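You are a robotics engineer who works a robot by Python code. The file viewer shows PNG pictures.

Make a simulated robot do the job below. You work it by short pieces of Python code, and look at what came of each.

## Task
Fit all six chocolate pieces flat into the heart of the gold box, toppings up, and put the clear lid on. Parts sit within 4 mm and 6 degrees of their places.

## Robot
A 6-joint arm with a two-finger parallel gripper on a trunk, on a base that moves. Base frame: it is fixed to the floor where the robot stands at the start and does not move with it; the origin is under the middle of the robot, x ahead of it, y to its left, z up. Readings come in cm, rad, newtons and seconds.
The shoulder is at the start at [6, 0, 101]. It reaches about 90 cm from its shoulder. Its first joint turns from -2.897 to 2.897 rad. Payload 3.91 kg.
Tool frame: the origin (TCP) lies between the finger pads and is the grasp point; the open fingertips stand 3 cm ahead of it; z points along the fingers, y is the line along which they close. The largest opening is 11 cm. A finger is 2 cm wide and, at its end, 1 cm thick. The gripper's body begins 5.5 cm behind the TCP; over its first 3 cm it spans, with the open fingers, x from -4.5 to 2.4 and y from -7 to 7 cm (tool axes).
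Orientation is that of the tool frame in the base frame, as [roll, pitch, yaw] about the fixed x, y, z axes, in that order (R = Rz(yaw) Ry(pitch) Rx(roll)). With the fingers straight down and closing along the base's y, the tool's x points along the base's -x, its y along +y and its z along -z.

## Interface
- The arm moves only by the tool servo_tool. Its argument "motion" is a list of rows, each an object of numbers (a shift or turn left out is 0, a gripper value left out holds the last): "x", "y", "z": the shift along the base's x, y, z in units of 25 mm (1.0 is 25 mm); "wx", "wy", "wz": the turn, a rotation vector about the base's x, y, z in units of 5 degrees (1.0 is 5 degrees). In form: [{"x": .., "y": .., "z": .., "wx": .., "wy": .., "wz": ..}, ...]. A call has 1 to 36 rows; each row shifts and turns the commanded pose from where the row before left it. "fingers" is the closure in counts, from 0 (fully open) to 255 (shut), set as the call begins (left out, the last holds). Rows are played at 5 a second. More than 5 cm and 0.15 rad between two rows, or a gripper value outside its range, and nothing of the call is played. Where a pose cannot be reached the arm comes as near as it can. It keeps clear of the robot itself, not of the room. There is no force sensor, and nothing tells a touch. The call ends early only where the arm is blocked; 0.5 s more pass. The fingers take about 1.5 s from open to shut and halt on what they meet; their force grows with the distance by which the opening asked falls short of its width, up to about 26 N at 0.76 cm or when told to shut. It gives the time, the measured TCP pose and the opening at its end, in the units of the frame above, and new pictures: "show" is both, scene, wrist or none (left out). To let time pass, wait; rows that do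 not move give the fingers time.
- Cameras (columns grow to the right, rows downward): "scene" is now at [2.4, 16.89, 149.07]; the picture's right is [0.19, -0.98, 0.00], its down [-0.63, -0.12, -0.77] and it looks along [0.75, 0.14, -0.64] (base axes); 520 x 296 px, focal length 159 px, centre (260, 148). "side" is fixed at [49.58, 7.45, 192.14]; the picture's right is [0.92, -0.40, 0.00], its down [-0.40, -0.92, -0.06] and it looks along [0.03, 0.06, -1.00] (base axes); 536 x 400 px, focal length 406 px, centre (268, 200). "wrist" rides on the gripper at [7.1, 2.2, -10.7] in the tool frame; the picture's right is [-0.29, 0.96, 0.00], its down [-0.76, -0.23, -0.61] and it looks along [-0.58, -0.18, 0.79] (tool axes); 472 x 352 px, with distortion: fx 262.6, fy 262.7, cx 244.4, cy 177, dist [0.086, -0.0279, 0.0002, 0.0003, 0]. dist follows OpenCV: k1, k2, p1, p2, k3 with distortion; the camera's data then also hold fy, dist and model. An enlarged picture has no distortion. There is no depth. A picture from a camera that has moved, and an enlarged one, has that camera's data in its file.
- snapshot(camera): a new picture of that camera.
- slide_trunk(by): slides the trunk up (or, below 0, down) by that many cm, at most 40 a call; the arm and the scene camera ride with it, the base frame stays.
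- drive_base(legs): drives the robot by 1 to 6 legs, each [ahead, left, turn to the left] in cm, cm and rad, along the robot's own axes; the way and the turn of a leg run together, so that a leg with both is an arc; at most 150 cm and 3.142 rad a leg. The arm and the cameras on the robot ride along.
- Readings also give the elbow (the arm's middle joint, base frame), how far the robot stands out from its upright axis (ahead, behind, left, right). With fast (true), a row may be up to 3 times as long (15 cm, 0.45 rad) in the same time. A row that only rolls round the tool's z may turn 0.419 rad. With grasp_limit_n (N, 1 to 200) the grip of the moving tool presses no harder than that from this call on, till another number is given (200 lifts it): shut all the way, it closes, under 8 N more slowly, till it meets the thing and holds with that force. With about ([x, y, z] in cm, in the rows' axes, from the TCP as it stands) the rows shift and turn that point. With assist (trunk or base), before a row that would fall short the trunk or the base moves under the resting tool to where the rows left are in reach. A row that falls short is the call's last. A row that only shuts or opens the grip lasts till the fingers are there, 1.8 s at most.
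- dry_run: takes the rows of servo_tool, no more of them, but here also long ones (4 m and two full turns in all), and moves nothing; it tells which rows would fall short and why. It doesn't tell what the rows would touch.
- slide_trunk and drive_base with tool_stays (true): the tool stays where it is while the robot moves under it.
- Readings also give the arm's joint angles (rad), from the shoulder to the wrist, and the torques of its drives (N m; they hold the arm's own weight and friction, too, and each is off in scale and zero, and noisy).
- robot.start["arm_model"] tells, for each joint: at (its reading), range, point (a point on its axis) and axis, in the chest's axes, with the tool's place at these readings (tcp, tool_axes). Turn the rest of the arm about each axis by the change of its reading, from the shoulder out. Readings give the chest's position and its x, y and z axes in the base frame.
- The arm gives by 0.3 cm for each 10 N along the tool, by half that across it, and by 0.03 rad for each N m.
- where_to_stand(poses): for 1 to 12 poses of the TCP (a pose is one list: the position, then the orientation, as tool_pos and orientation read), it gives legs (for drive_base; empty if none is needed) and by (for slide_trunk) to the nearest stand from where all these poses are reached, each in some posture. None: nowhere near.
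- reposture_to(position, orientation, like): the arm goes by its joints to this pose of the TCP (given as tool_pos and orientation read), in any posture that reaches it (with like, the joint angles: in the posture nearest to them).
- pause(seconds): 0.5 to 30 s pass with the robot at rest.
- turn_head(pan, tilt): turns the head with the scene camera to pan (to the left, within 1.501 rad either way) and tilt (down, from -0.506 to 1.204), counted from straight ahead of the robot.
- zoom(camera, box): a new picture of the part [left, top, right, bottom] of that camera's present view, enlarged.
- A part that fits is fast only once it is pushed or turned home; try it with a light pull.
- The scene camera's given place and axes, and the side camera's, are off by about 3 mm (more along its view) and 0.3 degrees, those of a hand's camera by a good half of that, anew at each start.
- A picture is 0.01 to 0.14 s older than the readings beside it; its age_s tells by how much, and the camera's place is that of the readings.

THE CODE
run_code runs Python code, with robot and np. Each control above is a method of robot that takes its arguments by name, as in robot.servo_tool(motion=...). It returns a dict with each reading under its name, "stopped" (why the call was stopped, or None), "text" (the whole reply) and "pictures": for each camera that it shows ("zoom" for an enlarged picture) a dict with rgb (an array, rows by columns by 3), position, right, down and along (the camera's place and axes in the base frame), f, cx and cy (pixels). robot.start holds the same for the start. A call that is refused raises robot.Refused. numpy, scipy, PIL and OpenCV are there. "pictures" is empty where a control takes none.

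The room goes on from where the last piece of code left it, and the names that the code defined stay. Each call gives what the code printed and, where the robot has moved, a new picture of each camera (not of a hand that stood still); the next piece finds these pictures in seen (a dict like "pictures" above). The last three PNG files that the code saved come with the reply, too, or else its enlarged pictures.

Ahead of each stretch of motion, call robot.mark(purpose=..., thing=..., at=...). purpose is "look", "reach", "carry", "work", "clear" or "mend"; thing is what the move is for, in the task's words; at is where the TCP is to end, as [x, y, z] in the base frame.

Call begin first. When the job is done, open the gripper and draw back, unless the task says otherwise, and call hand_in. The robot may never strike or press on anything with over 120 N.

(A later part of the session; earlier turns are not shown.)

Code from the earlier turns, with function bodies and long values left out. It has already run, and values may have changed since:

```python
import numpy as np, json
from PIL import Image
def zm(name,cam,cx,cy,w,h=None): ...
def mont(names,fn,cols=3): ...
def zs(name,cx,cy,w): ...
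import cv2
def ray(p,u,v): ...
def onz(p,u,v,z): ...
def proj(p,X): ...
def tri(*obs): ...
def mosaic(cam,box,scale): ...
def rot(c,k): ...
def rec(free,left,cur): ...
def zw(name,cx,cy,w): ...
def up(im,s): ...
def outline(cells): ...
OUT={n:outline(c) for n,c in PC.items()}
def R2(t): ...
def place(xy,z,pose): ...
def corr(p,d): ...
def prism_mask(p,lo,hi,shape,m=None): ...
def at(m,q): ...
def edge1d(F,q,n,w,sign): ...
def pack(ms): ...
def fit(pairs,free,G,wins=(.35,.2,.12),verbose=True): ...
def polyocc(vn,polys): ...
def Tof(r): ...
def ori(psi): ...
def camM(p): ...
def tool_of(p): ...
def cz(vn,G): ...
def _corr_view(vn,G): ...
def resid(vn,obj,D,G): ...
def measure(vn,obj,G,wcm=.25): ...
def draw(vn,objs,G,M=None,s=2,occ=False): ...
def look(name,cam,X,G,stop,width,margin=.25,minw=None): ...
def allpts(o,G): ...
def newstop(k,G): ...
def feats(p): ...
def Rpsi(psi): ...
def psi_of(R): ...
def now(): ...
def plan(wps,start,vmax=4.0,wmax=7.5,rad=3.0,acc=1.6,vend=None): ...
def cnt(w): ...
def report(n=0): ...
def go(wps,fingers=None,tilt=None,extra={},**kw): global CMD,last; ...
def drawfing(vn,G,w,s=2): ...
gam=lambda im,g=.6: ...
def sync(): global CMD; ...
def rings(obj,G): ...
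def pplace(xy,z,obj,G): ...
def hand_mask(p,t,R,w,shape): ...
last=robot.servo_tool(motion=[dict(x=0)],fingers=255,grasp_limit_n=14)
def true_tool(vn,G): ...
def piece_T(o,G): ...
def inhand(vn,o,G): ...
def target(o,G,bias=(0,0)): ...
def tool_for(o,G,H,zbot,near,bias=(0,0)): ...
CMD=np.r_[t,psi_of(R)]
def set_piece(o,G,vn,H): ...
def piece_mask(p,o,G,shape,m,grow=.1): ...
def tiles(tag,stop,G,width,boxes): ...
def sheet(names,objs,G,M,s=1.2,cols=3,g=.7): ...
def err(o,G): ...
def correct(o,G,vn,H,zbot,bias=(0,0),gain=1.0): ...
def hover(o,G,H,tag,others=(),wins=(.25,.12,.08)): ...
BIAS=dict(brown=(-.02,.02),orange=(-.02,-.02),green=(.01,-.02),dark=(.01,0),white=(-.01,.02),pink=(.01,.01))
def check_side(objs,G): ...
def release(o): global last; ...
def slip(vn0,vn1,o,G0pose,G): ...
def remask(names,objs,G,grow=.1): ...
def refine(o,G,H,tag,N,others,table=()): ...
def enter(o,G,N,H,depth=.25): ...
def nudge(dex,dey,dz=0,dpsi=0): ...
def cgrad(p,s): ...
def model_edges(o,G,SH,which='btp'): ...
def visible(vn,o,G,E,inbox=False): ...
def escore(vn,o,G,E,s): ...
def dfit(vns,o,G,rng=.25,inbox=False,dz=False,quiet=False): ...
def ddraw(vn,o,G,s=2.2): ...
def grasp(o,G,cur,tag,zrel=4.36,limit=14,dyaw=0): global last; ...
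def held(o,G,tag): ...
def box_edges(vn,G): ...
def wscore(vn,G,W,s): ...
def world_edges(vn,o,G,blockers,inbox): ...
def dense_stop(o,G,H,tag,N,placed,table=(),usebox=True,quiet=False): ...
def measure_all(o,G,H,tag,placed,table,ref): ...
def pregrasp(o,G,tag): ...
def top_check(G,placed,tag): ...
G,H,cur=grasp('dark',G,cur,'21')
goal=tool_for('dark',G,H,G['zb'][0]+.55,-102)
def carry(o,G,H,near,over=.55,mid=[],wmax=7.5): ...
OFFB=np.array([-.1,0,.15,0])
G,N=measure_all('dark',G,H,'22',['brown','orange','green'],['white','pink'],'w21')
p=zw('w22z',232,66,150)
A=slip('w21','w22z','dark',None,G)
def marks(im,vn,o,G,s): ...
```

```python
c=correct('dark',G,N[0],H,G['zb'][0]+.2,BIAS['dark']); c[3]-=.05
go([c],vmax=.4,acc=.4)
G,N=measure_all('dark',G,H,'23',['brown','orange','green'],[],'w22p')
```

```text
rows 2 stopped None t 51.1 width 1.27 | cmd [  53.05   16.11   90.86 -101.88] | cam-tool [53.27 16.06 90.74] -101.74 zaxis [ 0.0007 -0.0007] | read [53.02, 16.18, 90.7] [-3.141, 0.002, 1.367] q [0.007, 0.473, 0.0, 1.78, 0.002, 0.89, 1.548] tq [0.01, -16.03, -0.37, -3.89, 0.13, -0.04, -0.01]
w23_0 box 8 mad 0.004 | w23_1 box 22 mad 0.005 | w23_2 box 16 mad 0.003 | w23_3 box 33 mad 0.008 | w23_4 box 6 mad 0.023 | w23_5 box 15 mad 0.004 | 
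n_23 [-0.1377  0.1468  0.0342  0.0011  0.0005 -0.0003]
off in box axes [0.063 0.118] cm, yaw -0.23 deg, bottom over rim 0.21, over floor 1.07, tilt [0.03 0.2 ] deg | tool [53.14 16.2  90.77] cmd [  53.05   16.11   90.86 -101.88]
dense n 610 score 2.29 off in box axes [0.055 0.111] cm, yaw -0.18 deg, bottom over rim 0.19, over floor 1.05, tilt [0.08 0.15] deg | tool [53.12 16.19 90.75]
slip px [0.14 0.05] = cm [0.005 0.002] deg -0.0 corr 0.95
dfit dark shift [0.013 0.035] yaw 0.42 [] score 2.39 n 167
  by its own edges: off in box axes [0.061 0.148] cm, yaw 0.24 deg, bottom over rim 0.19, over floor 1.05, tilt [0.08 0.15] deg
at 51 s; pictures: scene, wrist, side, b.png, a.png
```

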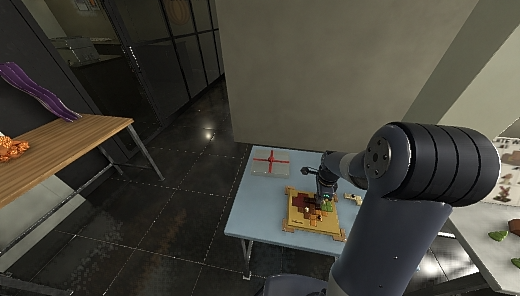

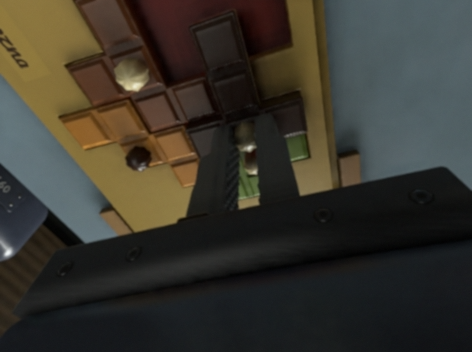

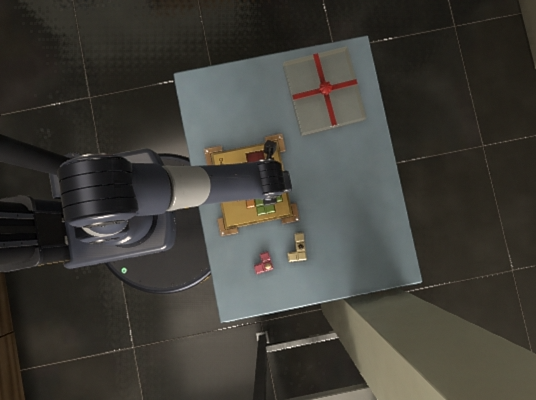

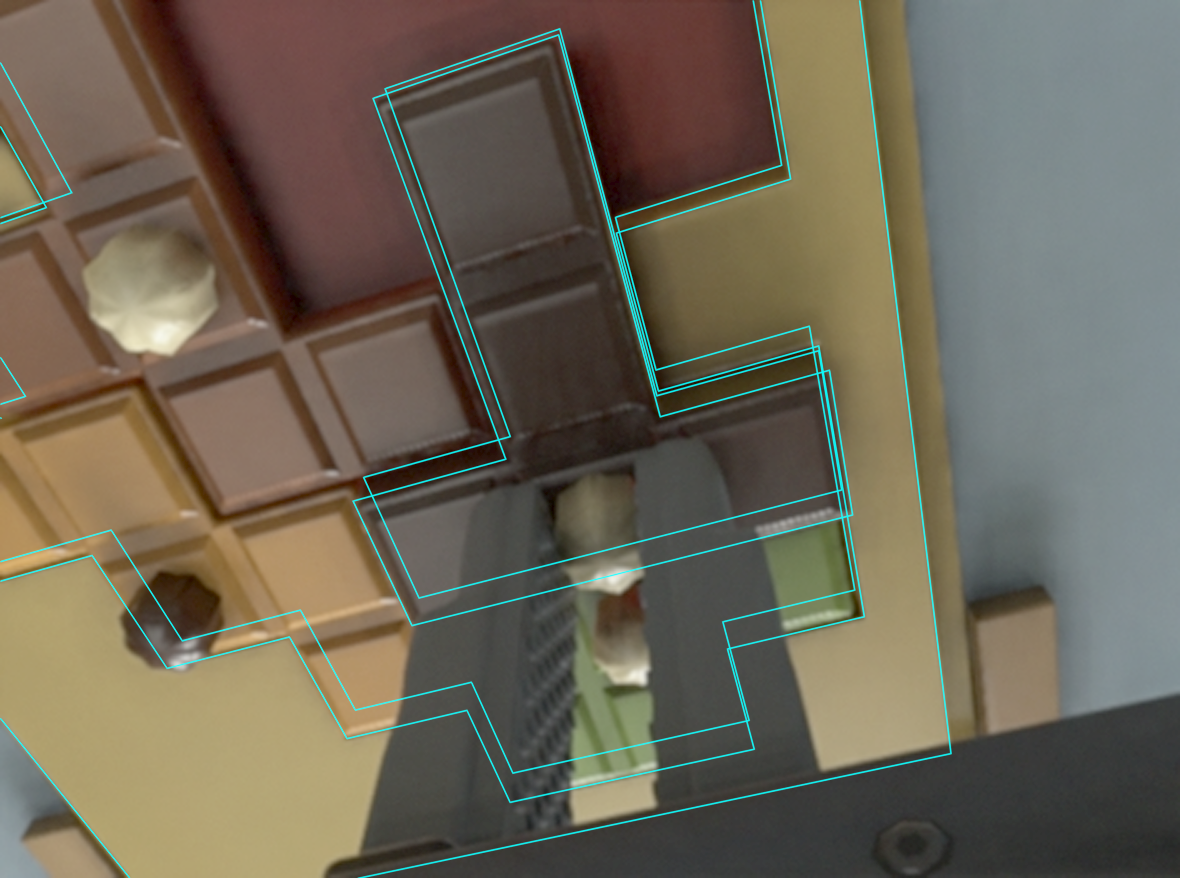

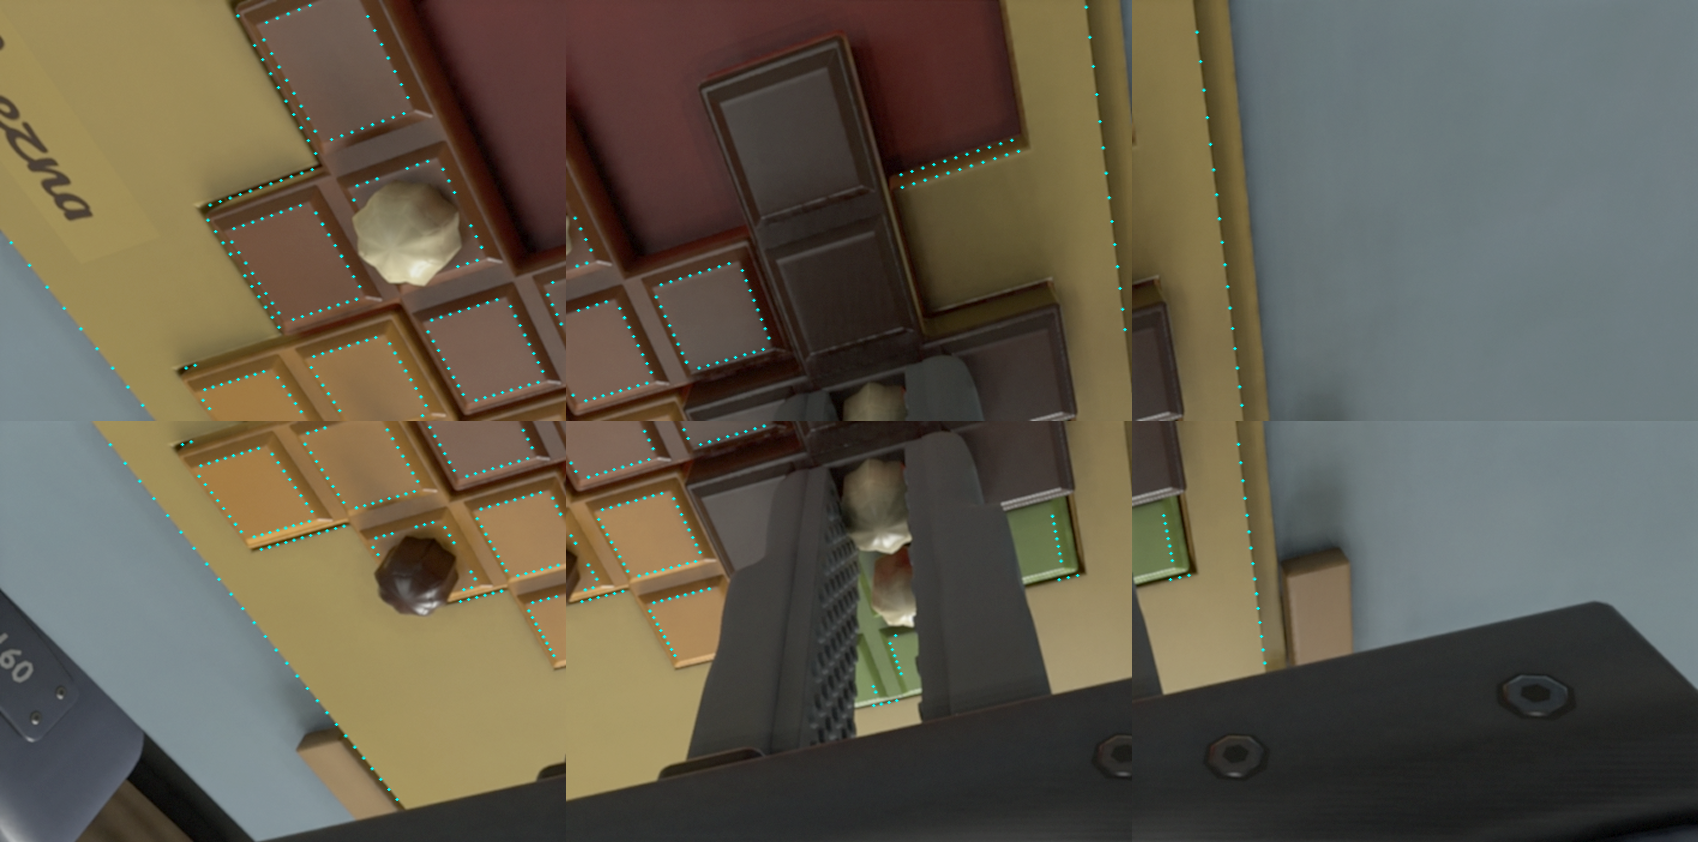

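```python
BIAS['dark']=(-.04,.0)
c=correct('dark',G,N[0],H,G['zb'][0]+.1,BIAS['dark']); c[3]=CMD[3]+.05
go([c],vmax=.4,acc=.4)
G,N=measure_all('dark',G,H,'24',['brown','orange','green'],[],'w22p')
```

```text
rows 1 stopped None t 51.7 width 1.27 | cmd [  52.93   16.02   90.77 -101.83] | cam-tool [53.13 16.18 90.71] -101.76 zaxis [0.0003 0.0014] | read [53.13, 16.12, 90.59] [-3.141, 0.002, 1.367] q [0.009, 0.473, 0.0, 1.782, 0.002, 0.887, 1.545] tq [0.46, -15.34, -0.14, -3.64, 0.17, -0.06, -0.05]
w24_0 box 15 mad 0.006 | w24_1 box 22 mad 0.003 | w24_2 box 16 mad 0.002 | w24_3 box 25 mad 0.004 | w24_4 box 1 mad 0.002 | w24_5 box 14 mad 0.002 | 
n_24 [-0.0366 -0.1137 -0.014  -0.0003  0.0003  0.0011]
off in box axes [ 0.045 -0.022] cm, yaw -0.17 deg, bottom over rim 0.14, over floor 1.00, tilt [0.07 0.22] deg | tool [53.09 16.07 90.7 ] cmd [  52.93   16.02   90.77 -101.83]
dense n 623 score 2.30 off in box axes [0.032 0.006] cm, yaw -0.21 deg, bottom over rim 0.13, over floor 0.99, tilt [0.16 0.1 ] deg | tool [53.07 16.09 90.69]
slip px [0.04 0.06] = cm [0.001 0.002] deg 0.02 corr 0.95
dfit dark shift [-0.015  0.027] yaw -0.00 [] score 2.30 n 168
  by its own edges: off in box axes [0.012 0.03 ] cm, yaw -0.21 deg, bottom over rim 0.13, over floor 0.99, tilt [0.16 0.1 ] deg
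at 52 s; pictures: scene, wrist, side, b.png, a.png
```

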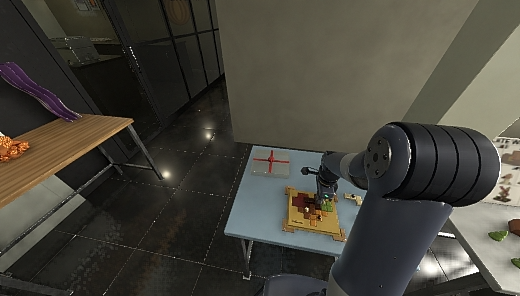

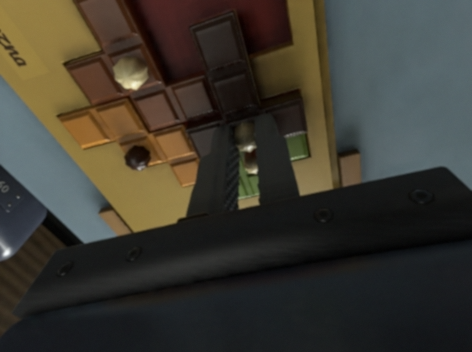

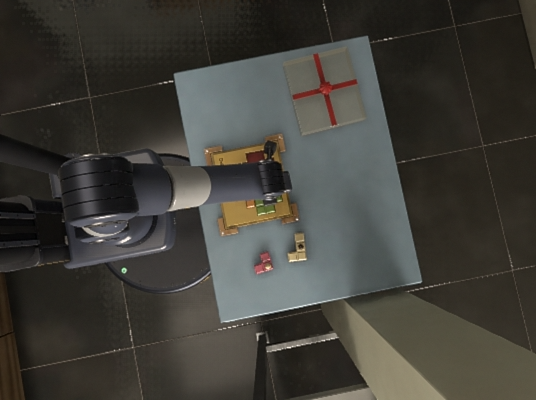

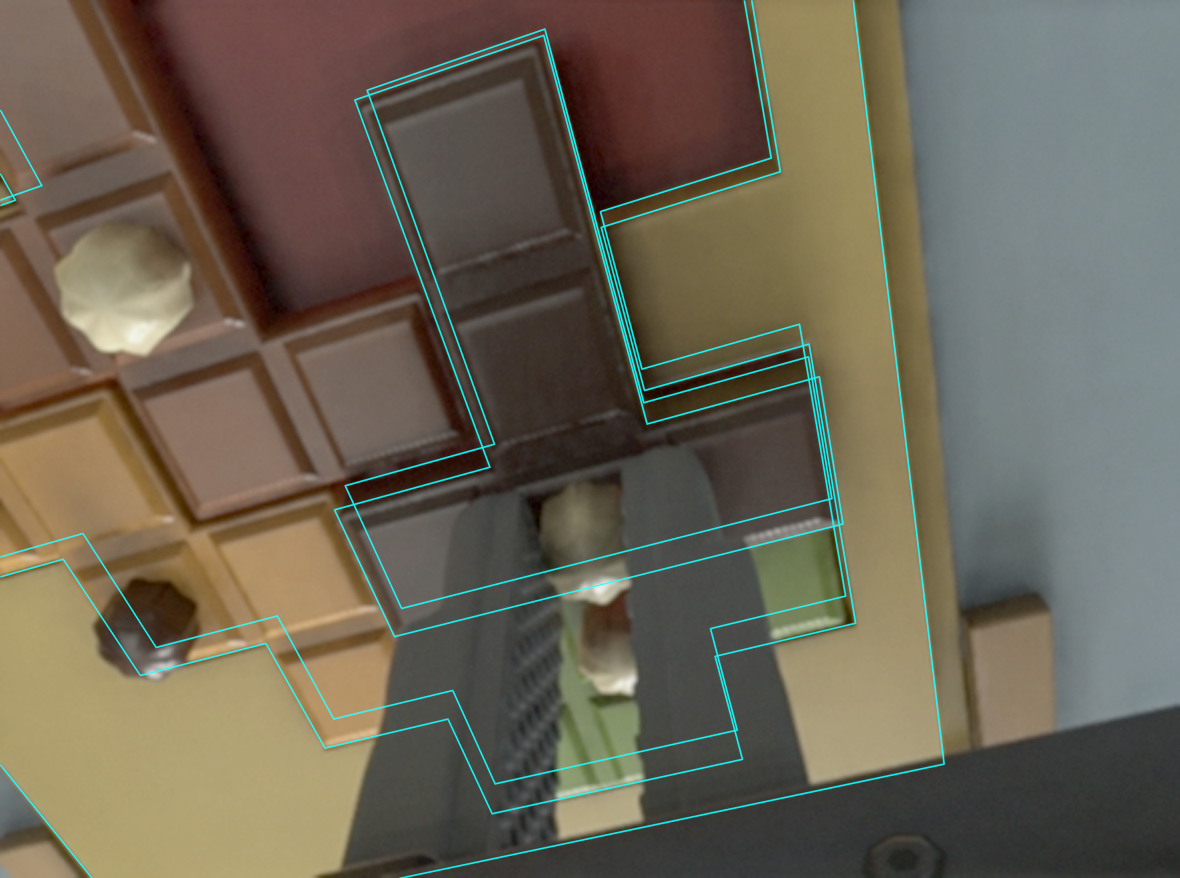

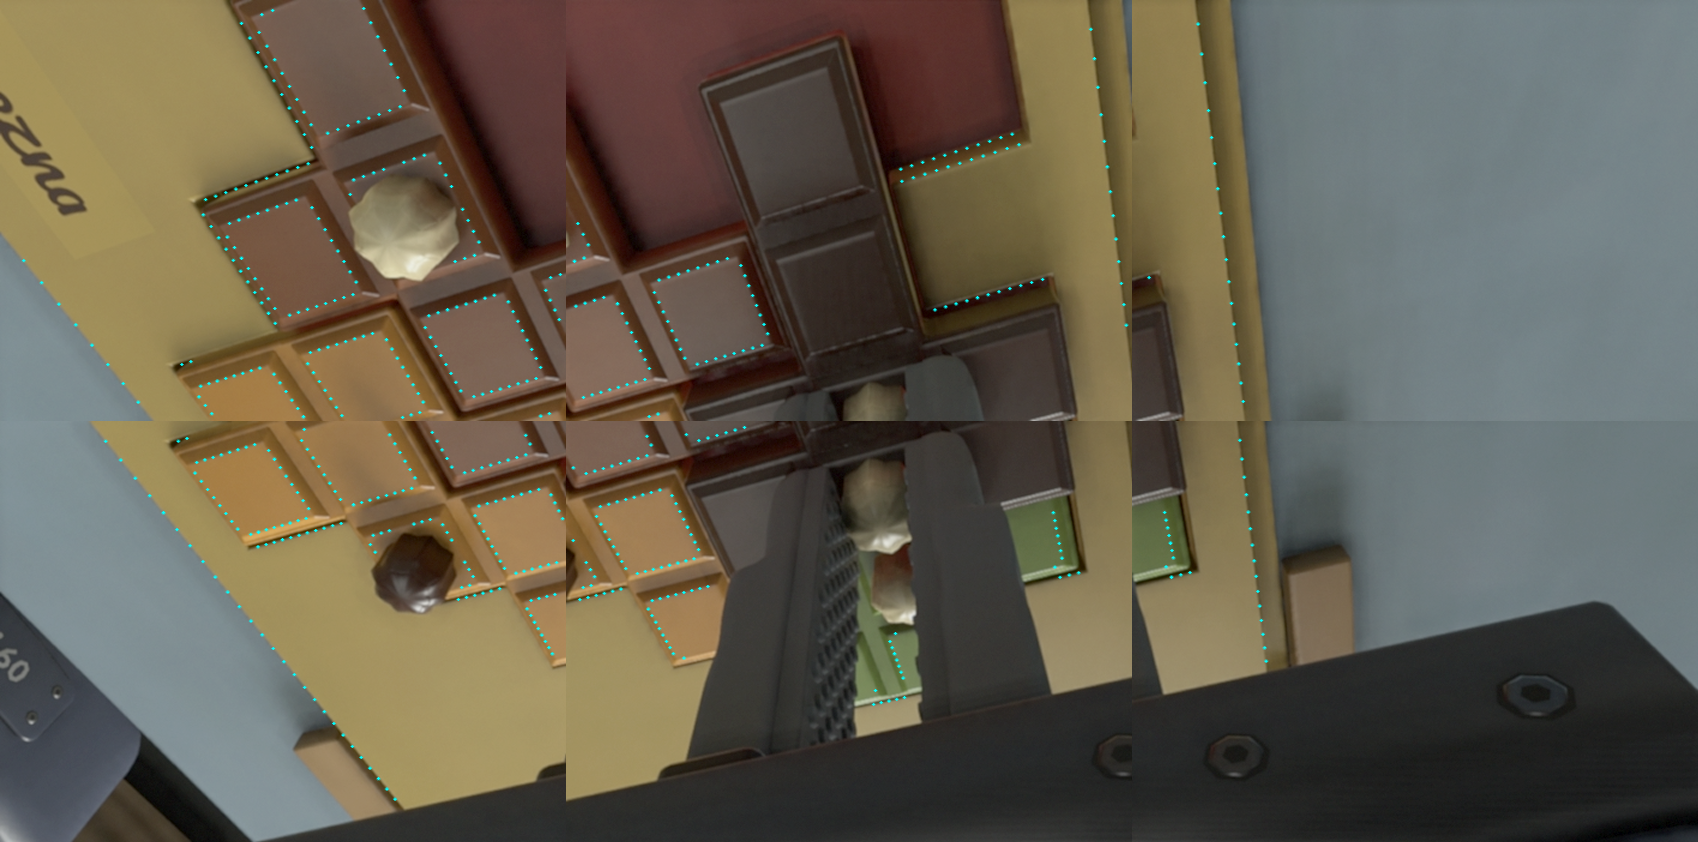

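```python
d=R2(G['box'][2])@[-.05,0]
go([CMD+[d[0],d[1],-.45,.05]],vmax=.4,acc=.4)
G,N=measure_all('dark',G,H,'25',['brown','orange','green'],[],'w22p')
```

```text
rows 2 stopped None t 52.3 width 1.27 | cmd [  52.88   16.03   90.32 -101.78] | cam-tool [53.21 16.09 90.3 ] -101.69 zaxis [0.0004 0.0003] | read [52.95, 16.21, 90.32] [-3.141, 0.002, 1.367] q [0.009, 0.48, 0.0, 1.787, 0.002, 0.874, 1.546] tq [-0.03, -15.65, -0.24, -3.42, 0.15, 0.0, -0.02]
w25_0 box 11 mad 0.006 | w25_1 box 18 mad 0.015 | w25_2 box 15 mad 0.001 | w25_3 box 24 mad 0.004 | w25_4 box 2 mad 0.056 | w25_5 box 14 mad 0.003 | 
n_25 [-0.1829  0.0112  0.0137  0.0003  0.001   0.0006]
off in box axes [-0.022  0.001] cm, yaw -0.13 deg, bottom over rim -0.25, over floor 0.62, tilt [0.04 0.25] deg | tool [53.03 16.11 90.32] cmd [  52.88   16.03   90.32 -101.78]
dense n 615 score 2.26 off in box axes [-0.036  0.036] cm, yaw -0.14 deg, bottom over rim -0.26, over floor 0.61, tilt [0.07 0.13] deg | tool [53.02 16.14 90.31]
slip px [0.19 0.26] = cm [0.007 0.01 ] deg -0.01 corr 0.95
dfit dark shift [-0.005  0.021] yaw 0.14 [] score 2.40 n 169
  by its own edges: off in box axes [-0.045  0.055] cm, yaw -0.01 deg, bottom over rim -0.26, over floor 0.61, tilt [0.07 0.13] deg
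at 52 s; pictures: scene, wrist, side, b.png, a.png
```

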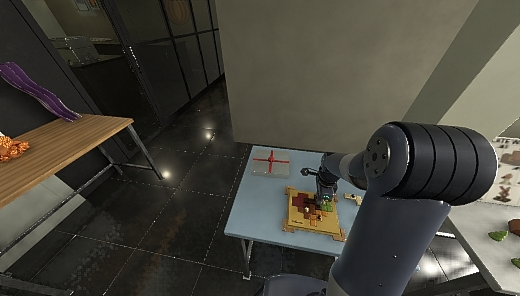

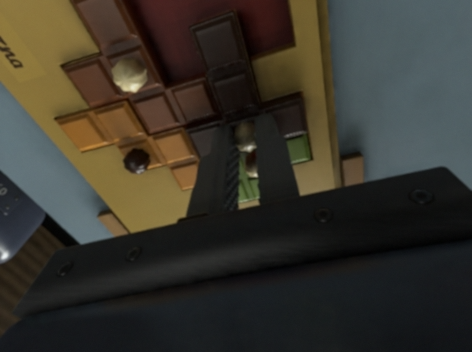

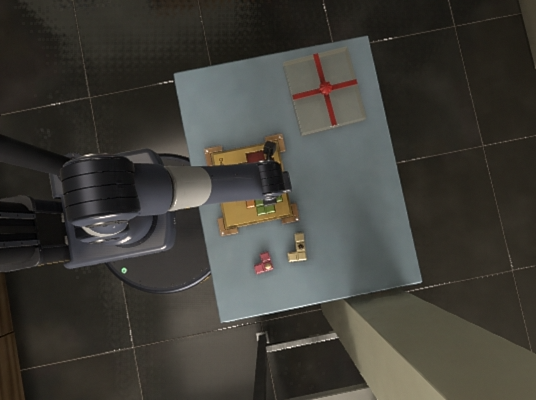

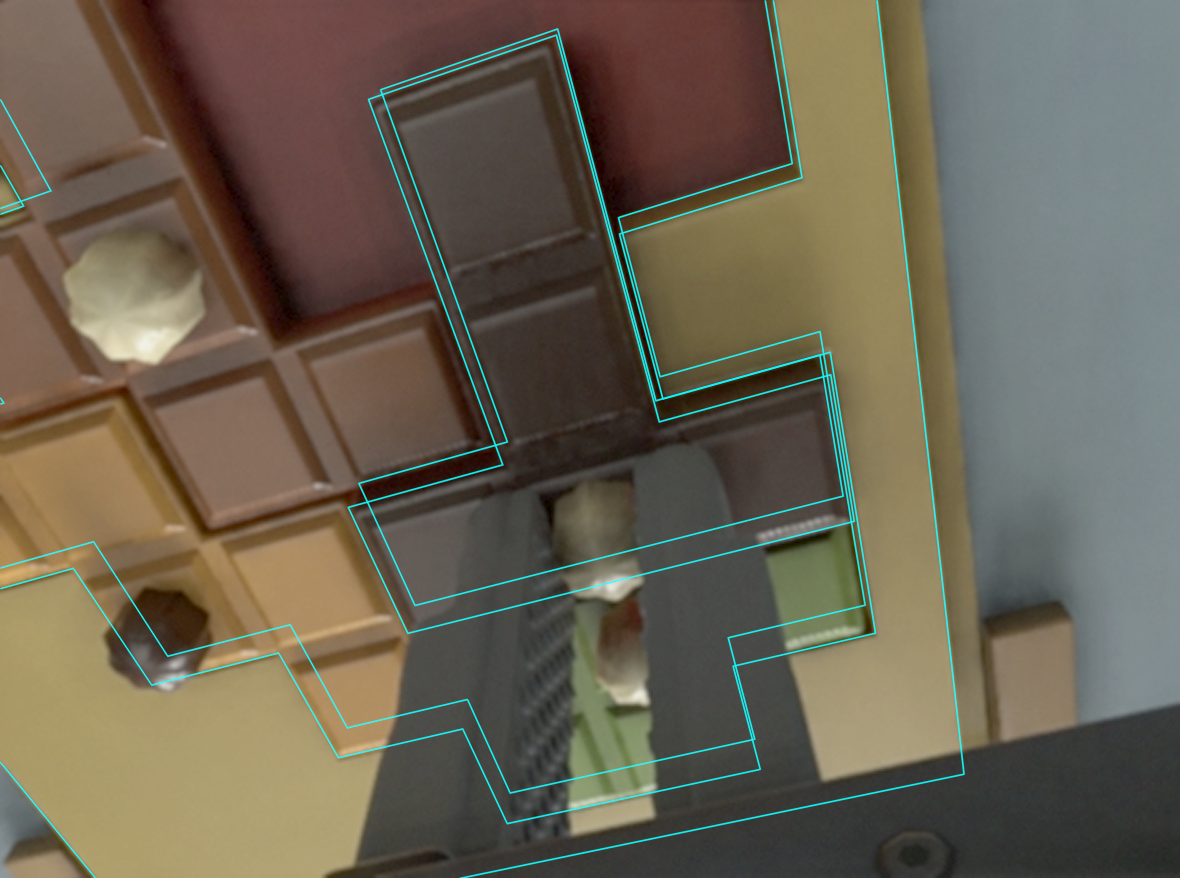

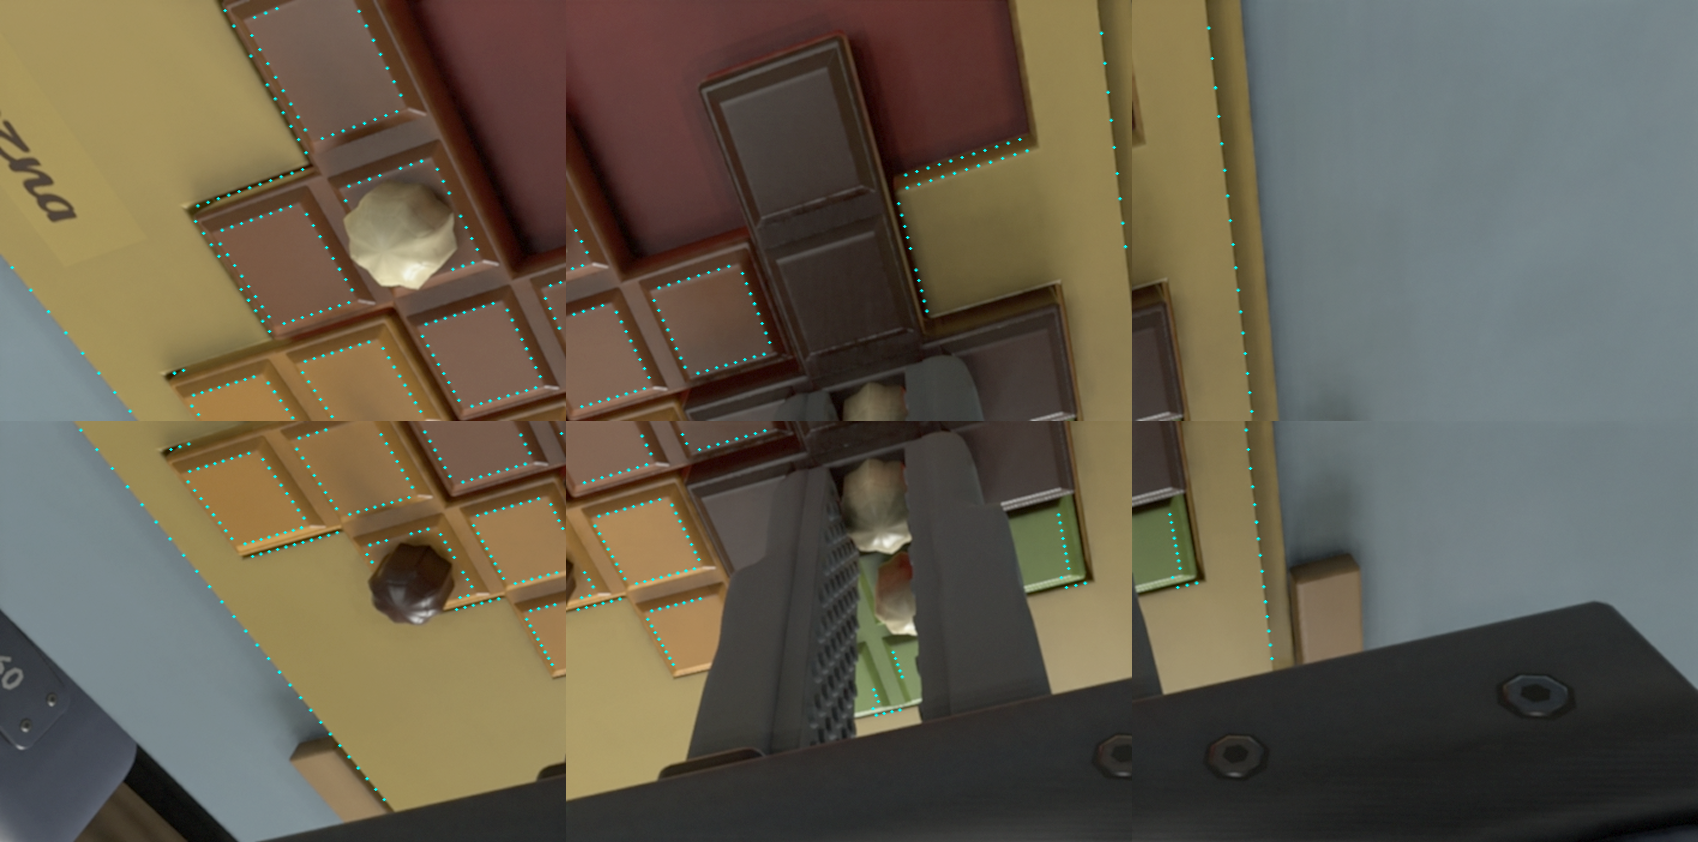

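```python
d=R2(G['box'][2])@[0,-.12]
go([CMD+[d[0],d[1],-.6,.05]],vmax=.4,acc=.4)
G,N=measure_all('dark',G,H,'26',['brown','orange','green'],[],'w22p')
```

```text
rows 2 stopped None t 53.0 width 1.28 | cmd [  52.86   15.92   89.72 -101.73] | cam-tool [53.14 16.   89.61] -101.6 zaxis [0.0008 0.0015] | read [53.06, 16.08, 89.75] [-3.141, 0.001, 1.367] q [0.012, 0.494, 0.0, 1.789, 0.002, 0.86, 1.541] tq [0.99, -14.21, 0.0, -3.65, -0.01, -0.11, 0.0]
w26_0 box 10 mad 0.002 | w26_1 box 17 mad 0.022 | w26_2 box 15 mad 0.002 | w26_3 box 24 mad 0.003 | w26_4 box 0  | w26_5 box 12 mad 0.001 | 
n_26 [-7.260e-02 -1.420e-02  1.761e-01 -1.000e-04  9.000e-04 -3.000e-04]
off in box axes [ 0.038 -0.103] cm, yaw -0.09 deg, bottom over rim -0.78, over floor 0.09, tilt [0.09 0.23] deg | tool [53.07 15.99 89.79] cmd [  52.86   15.92   89.72 -101.73]
dense n 586 score 2.24 off in box axes [ 0.03  -0.064] cm, yaw -0.12 deg, bottom over rim -0.79, over floor 0.08, tilt [0.13 0.16] deg | tool [53.06 16.02 89.78]
slip px [0.3  0.12] = cm [0.012 0.005] deg -0.06 corr 0.92
dfit dark shift [-0.011 -0.09 ] yaw 0.43 [] score 2.33 n 165
  by its own edges: off in box axes [ 0.038 -0.155] cm, yaw 0.32 deg, bottom over rim -0.79, over floor 0.08, tilt [0.13 0.16] deg
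at 53 s; pictures: scene, wrist, side, b.png, a.png
```

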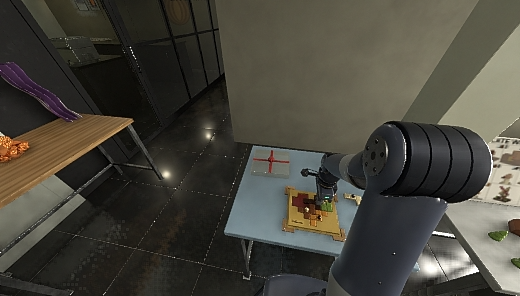

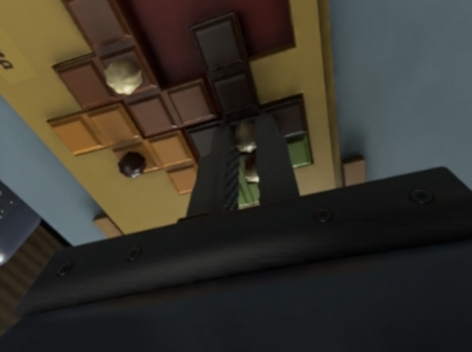

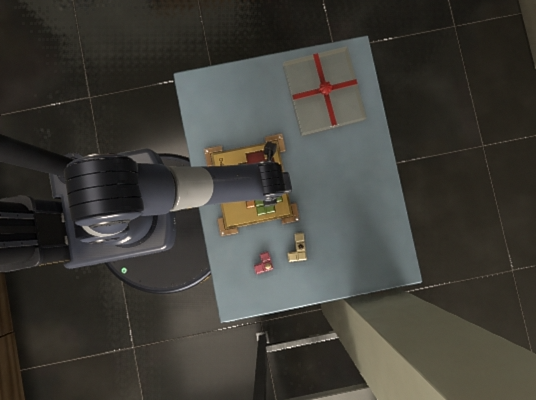

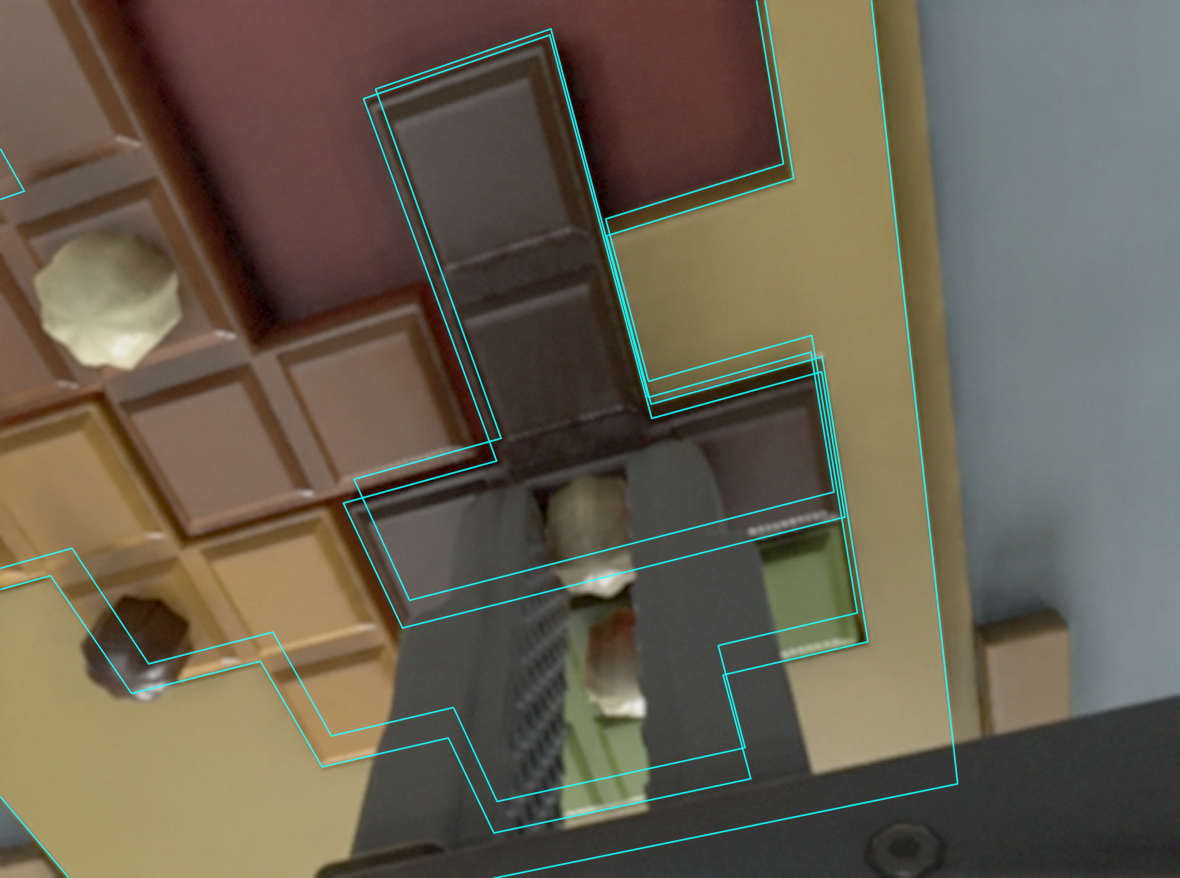

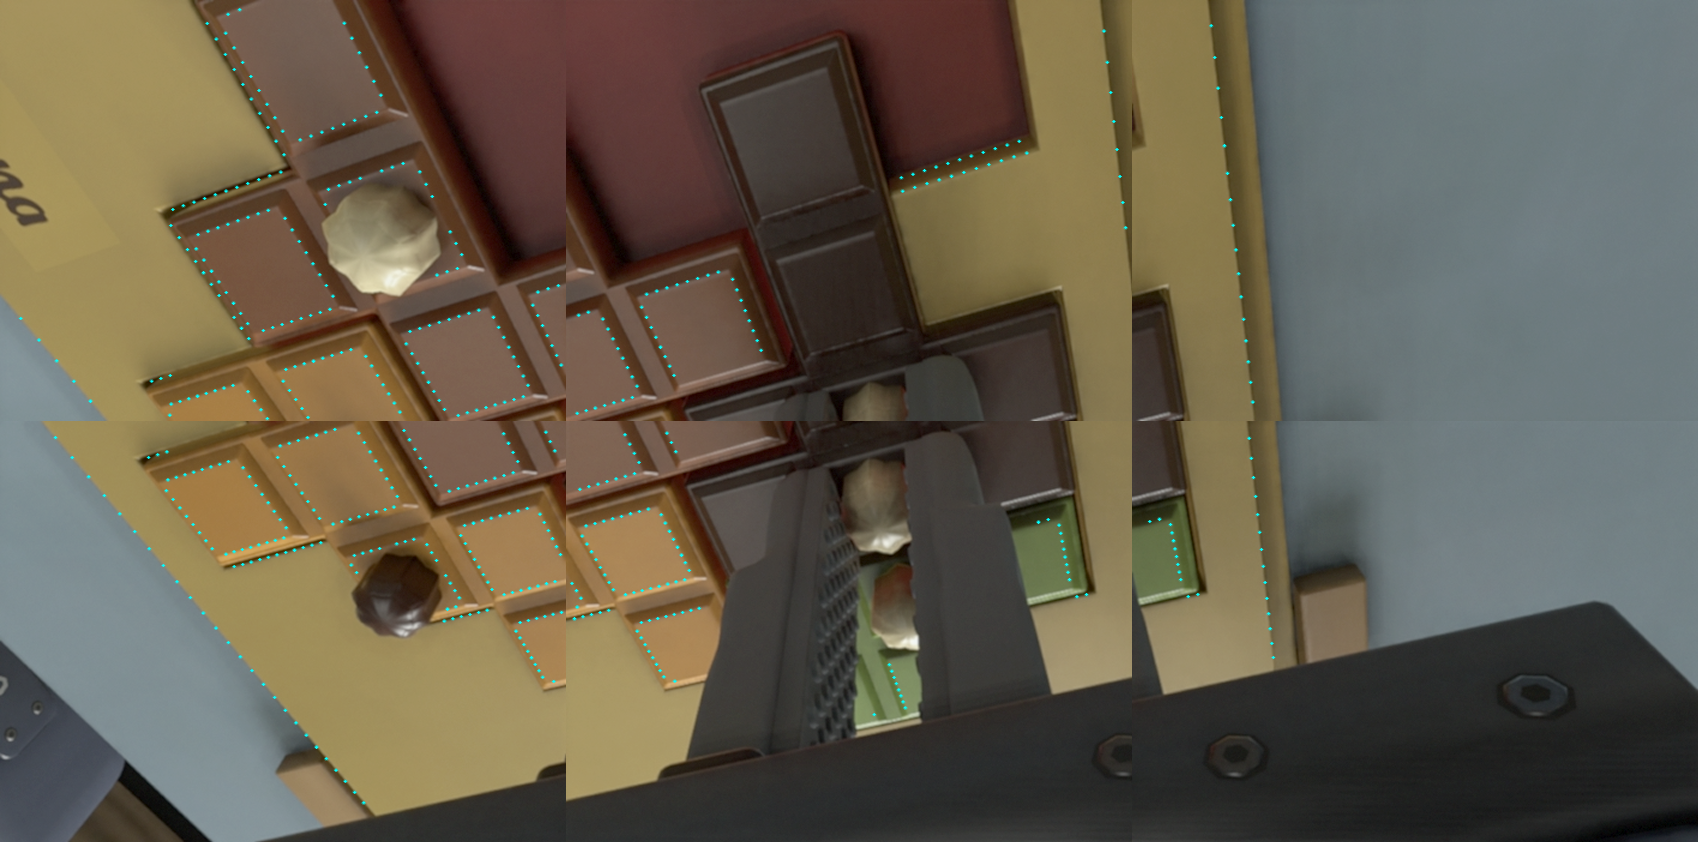

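```python
check_side(['white','pink'],G)
release('dark')
G['dark_z']=np.array([G['zf'][0]-G['z0'][0],0,0])
b=G['white']; psi=np.degrees(b[2])-90
robot.mark(purpose='reach',thing='white chocolate piece',at=[float(b[0]),float(b[1]),89.3])
go([[CMD[0],CMD[1],94.3,CMD[3]],[b[0]-.1,b[1]+.3,94.3,psi],[b[0]-.1,b[1],91.6,psi]],rad=3)
G,cur=pregrasp('white',G,'27')
p=zm('k_h','side',252,185,90); Image.fromarray(gam(up(p['rgb'],2),.8)).save('b.png')
```

```text
white n 50 moved [-0. -0.] -0.06
pink n 39 moved [-0.01 -0.01] 0.09
rows 0 stopped None t 53.6 width 2.81 | cmd [  52.86   15.92   89.72 -101.73] | cam-tool [53.21 15.9  89.7 ] -101.75 zaxis [-0.0001  0.0008] | read [53.01, 16.02, 89.74] [-3.139, 0.002, 1.367] q [0.012, 0.496, 0.0, 1.789, 0.002, 0.859, 1.541] tq [0.18, -15.56, -0.31, -3.78, 0.08, 0.01, 0.01]
rows 8 stopped None t 55.7 width 2.81 | cmd [  55.21   -0.81   91.6  -106.78] | cam-tool [55.57 -0.66 91.51] -106.63 zaxis [0.0003 0.0025] | read [55.48, -0.62, 91.56] [-3.14, -0.002, 1.281] q [0.353, 0.648, 0.0, 1.461, 0.002, 1.035, 1.286] tq [-0.53, -20.57, -0.26, -4.03, 0.06, -0.1, 0.06]
dfit white shift [0.127 0.077] yaw 0.22 [] score 1.89 n 144
tool [55.52 -0.64 91.53] -106.63 cmd [  55.21   -0.81   91.6  -106.78]
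at 56 s; pictures: scene, wrist, side, a.png, b.png
```

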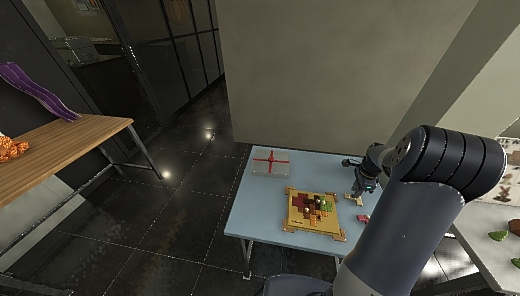

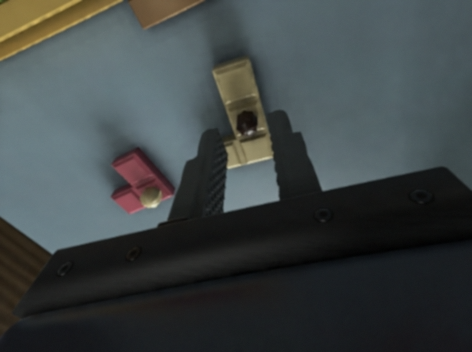

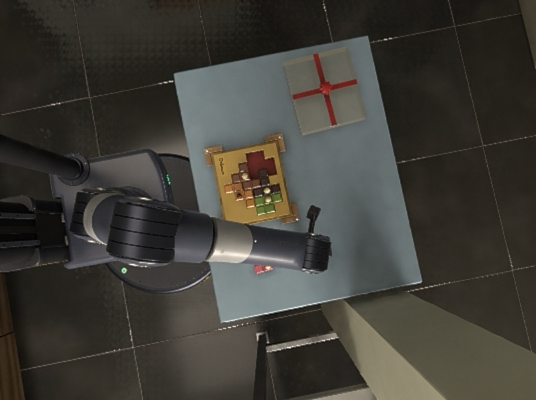

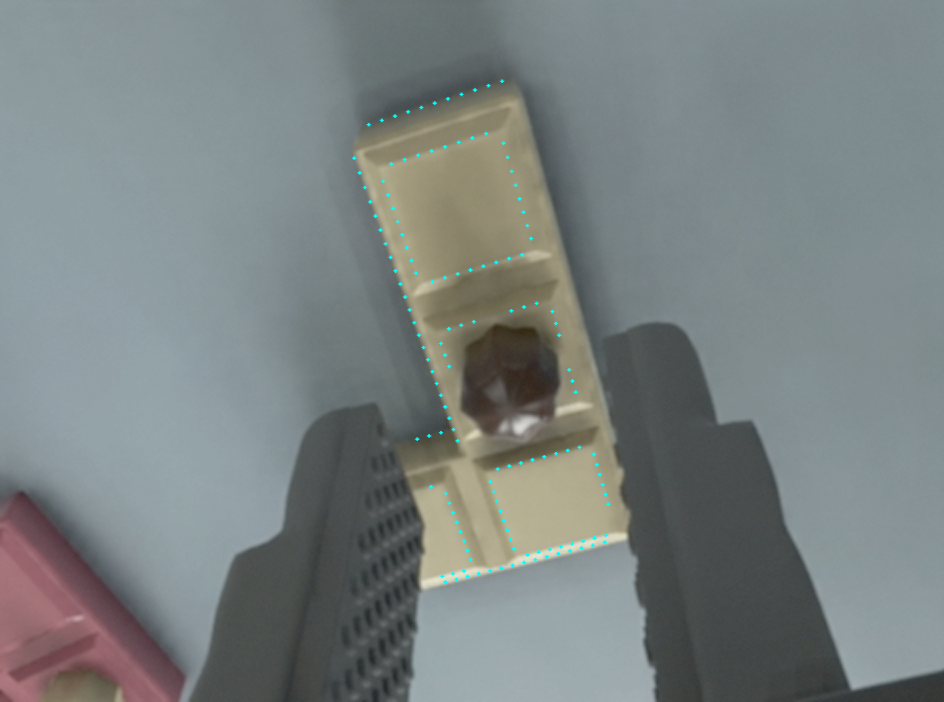

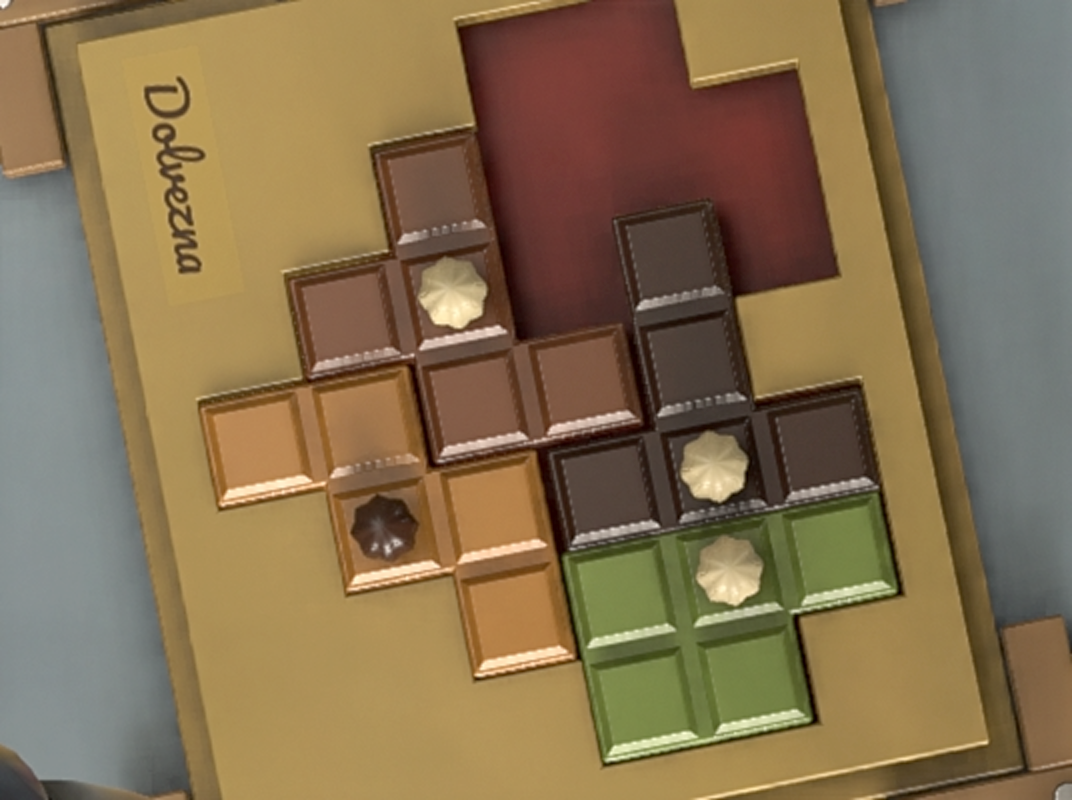

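```python
G=top_check(G,['brown','orange','green','dark'],'27')
G,H,cur=grasp('white',G,cur,'28')
goal=tool_for('white',G,H,G['zb'][0]+.55,78)
print(goal); print(robot.dry_run(motion=plan([[CMD[0],CMD[1],95,CMD[3]],[goal[0],goal[1],95,goal[3]],goal],CMD,rad=3,vmax=3.5,acc=1.2,wmax=8.3))['text'])
```

```text
brown off in box axes [-0.082 -0.005] cm, yaw 0.45 deg, botto
orange off in box axes [-0.136 -0.008] cm, yaw 0.03 deg, botto
green off in box axes [-0.095  0.026] cm, yaw 0.05 deg, botto
dark off in box axes [ 0.033 -0.079] cm, yaw 0.04 deg, botto
rows 3 stopped None t 56.5 width 2.81 | cmd [  55.16   -0.92   89.35 -106.7 ] | cam-tool [55.54 -0.88 89.25] -106.63 zaxis [0.0007 0.0005] | read [55.32, -0.8, 89.24] [-3.138, -0.002, 1.281] q [0.356, 0.686, 0.0, 1.478, 0.002, 0.979, 1.283] tq [-0.31, -21.18, -0.32, -4.0, 0.13, -0.08, 0.05]
rows 0 stopped None t 57.7 width 1.31 | cmd [  55.16   -0.92   89.35 -106.7 ] | cam-tool [55.52 -0.89 89.24] -106.5 zaxis [-0.0032  0.0014] | read [55.35, -0.81, 89.26] [-3.137, -0.001, 1.282] q [0.356, 0.688, 0.0, 1.475, 0.0, 0.983, 1.285] tq [0.03, -19.86, -0.29, -4.16, 0.18, 0.13, -0.02]
dfit white shift [-0.055 -0.12 ] yaw -1.11 [] score 1.64 n 75
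dfit white shift [0.021 0.012] yaw 0.02 [0.065] score 1.62 n 71
in hand [-0.024 -0.035  4.327] by scale [-0.006 -0.019  4.262] tool [55.44 -0.85 89.25] -106.5
[52.16538049 23.69199646 91.01252762 78.94988665]
every row is in reach
at 58 s; pictures: scene, wrist, side, b.png, a.png
```

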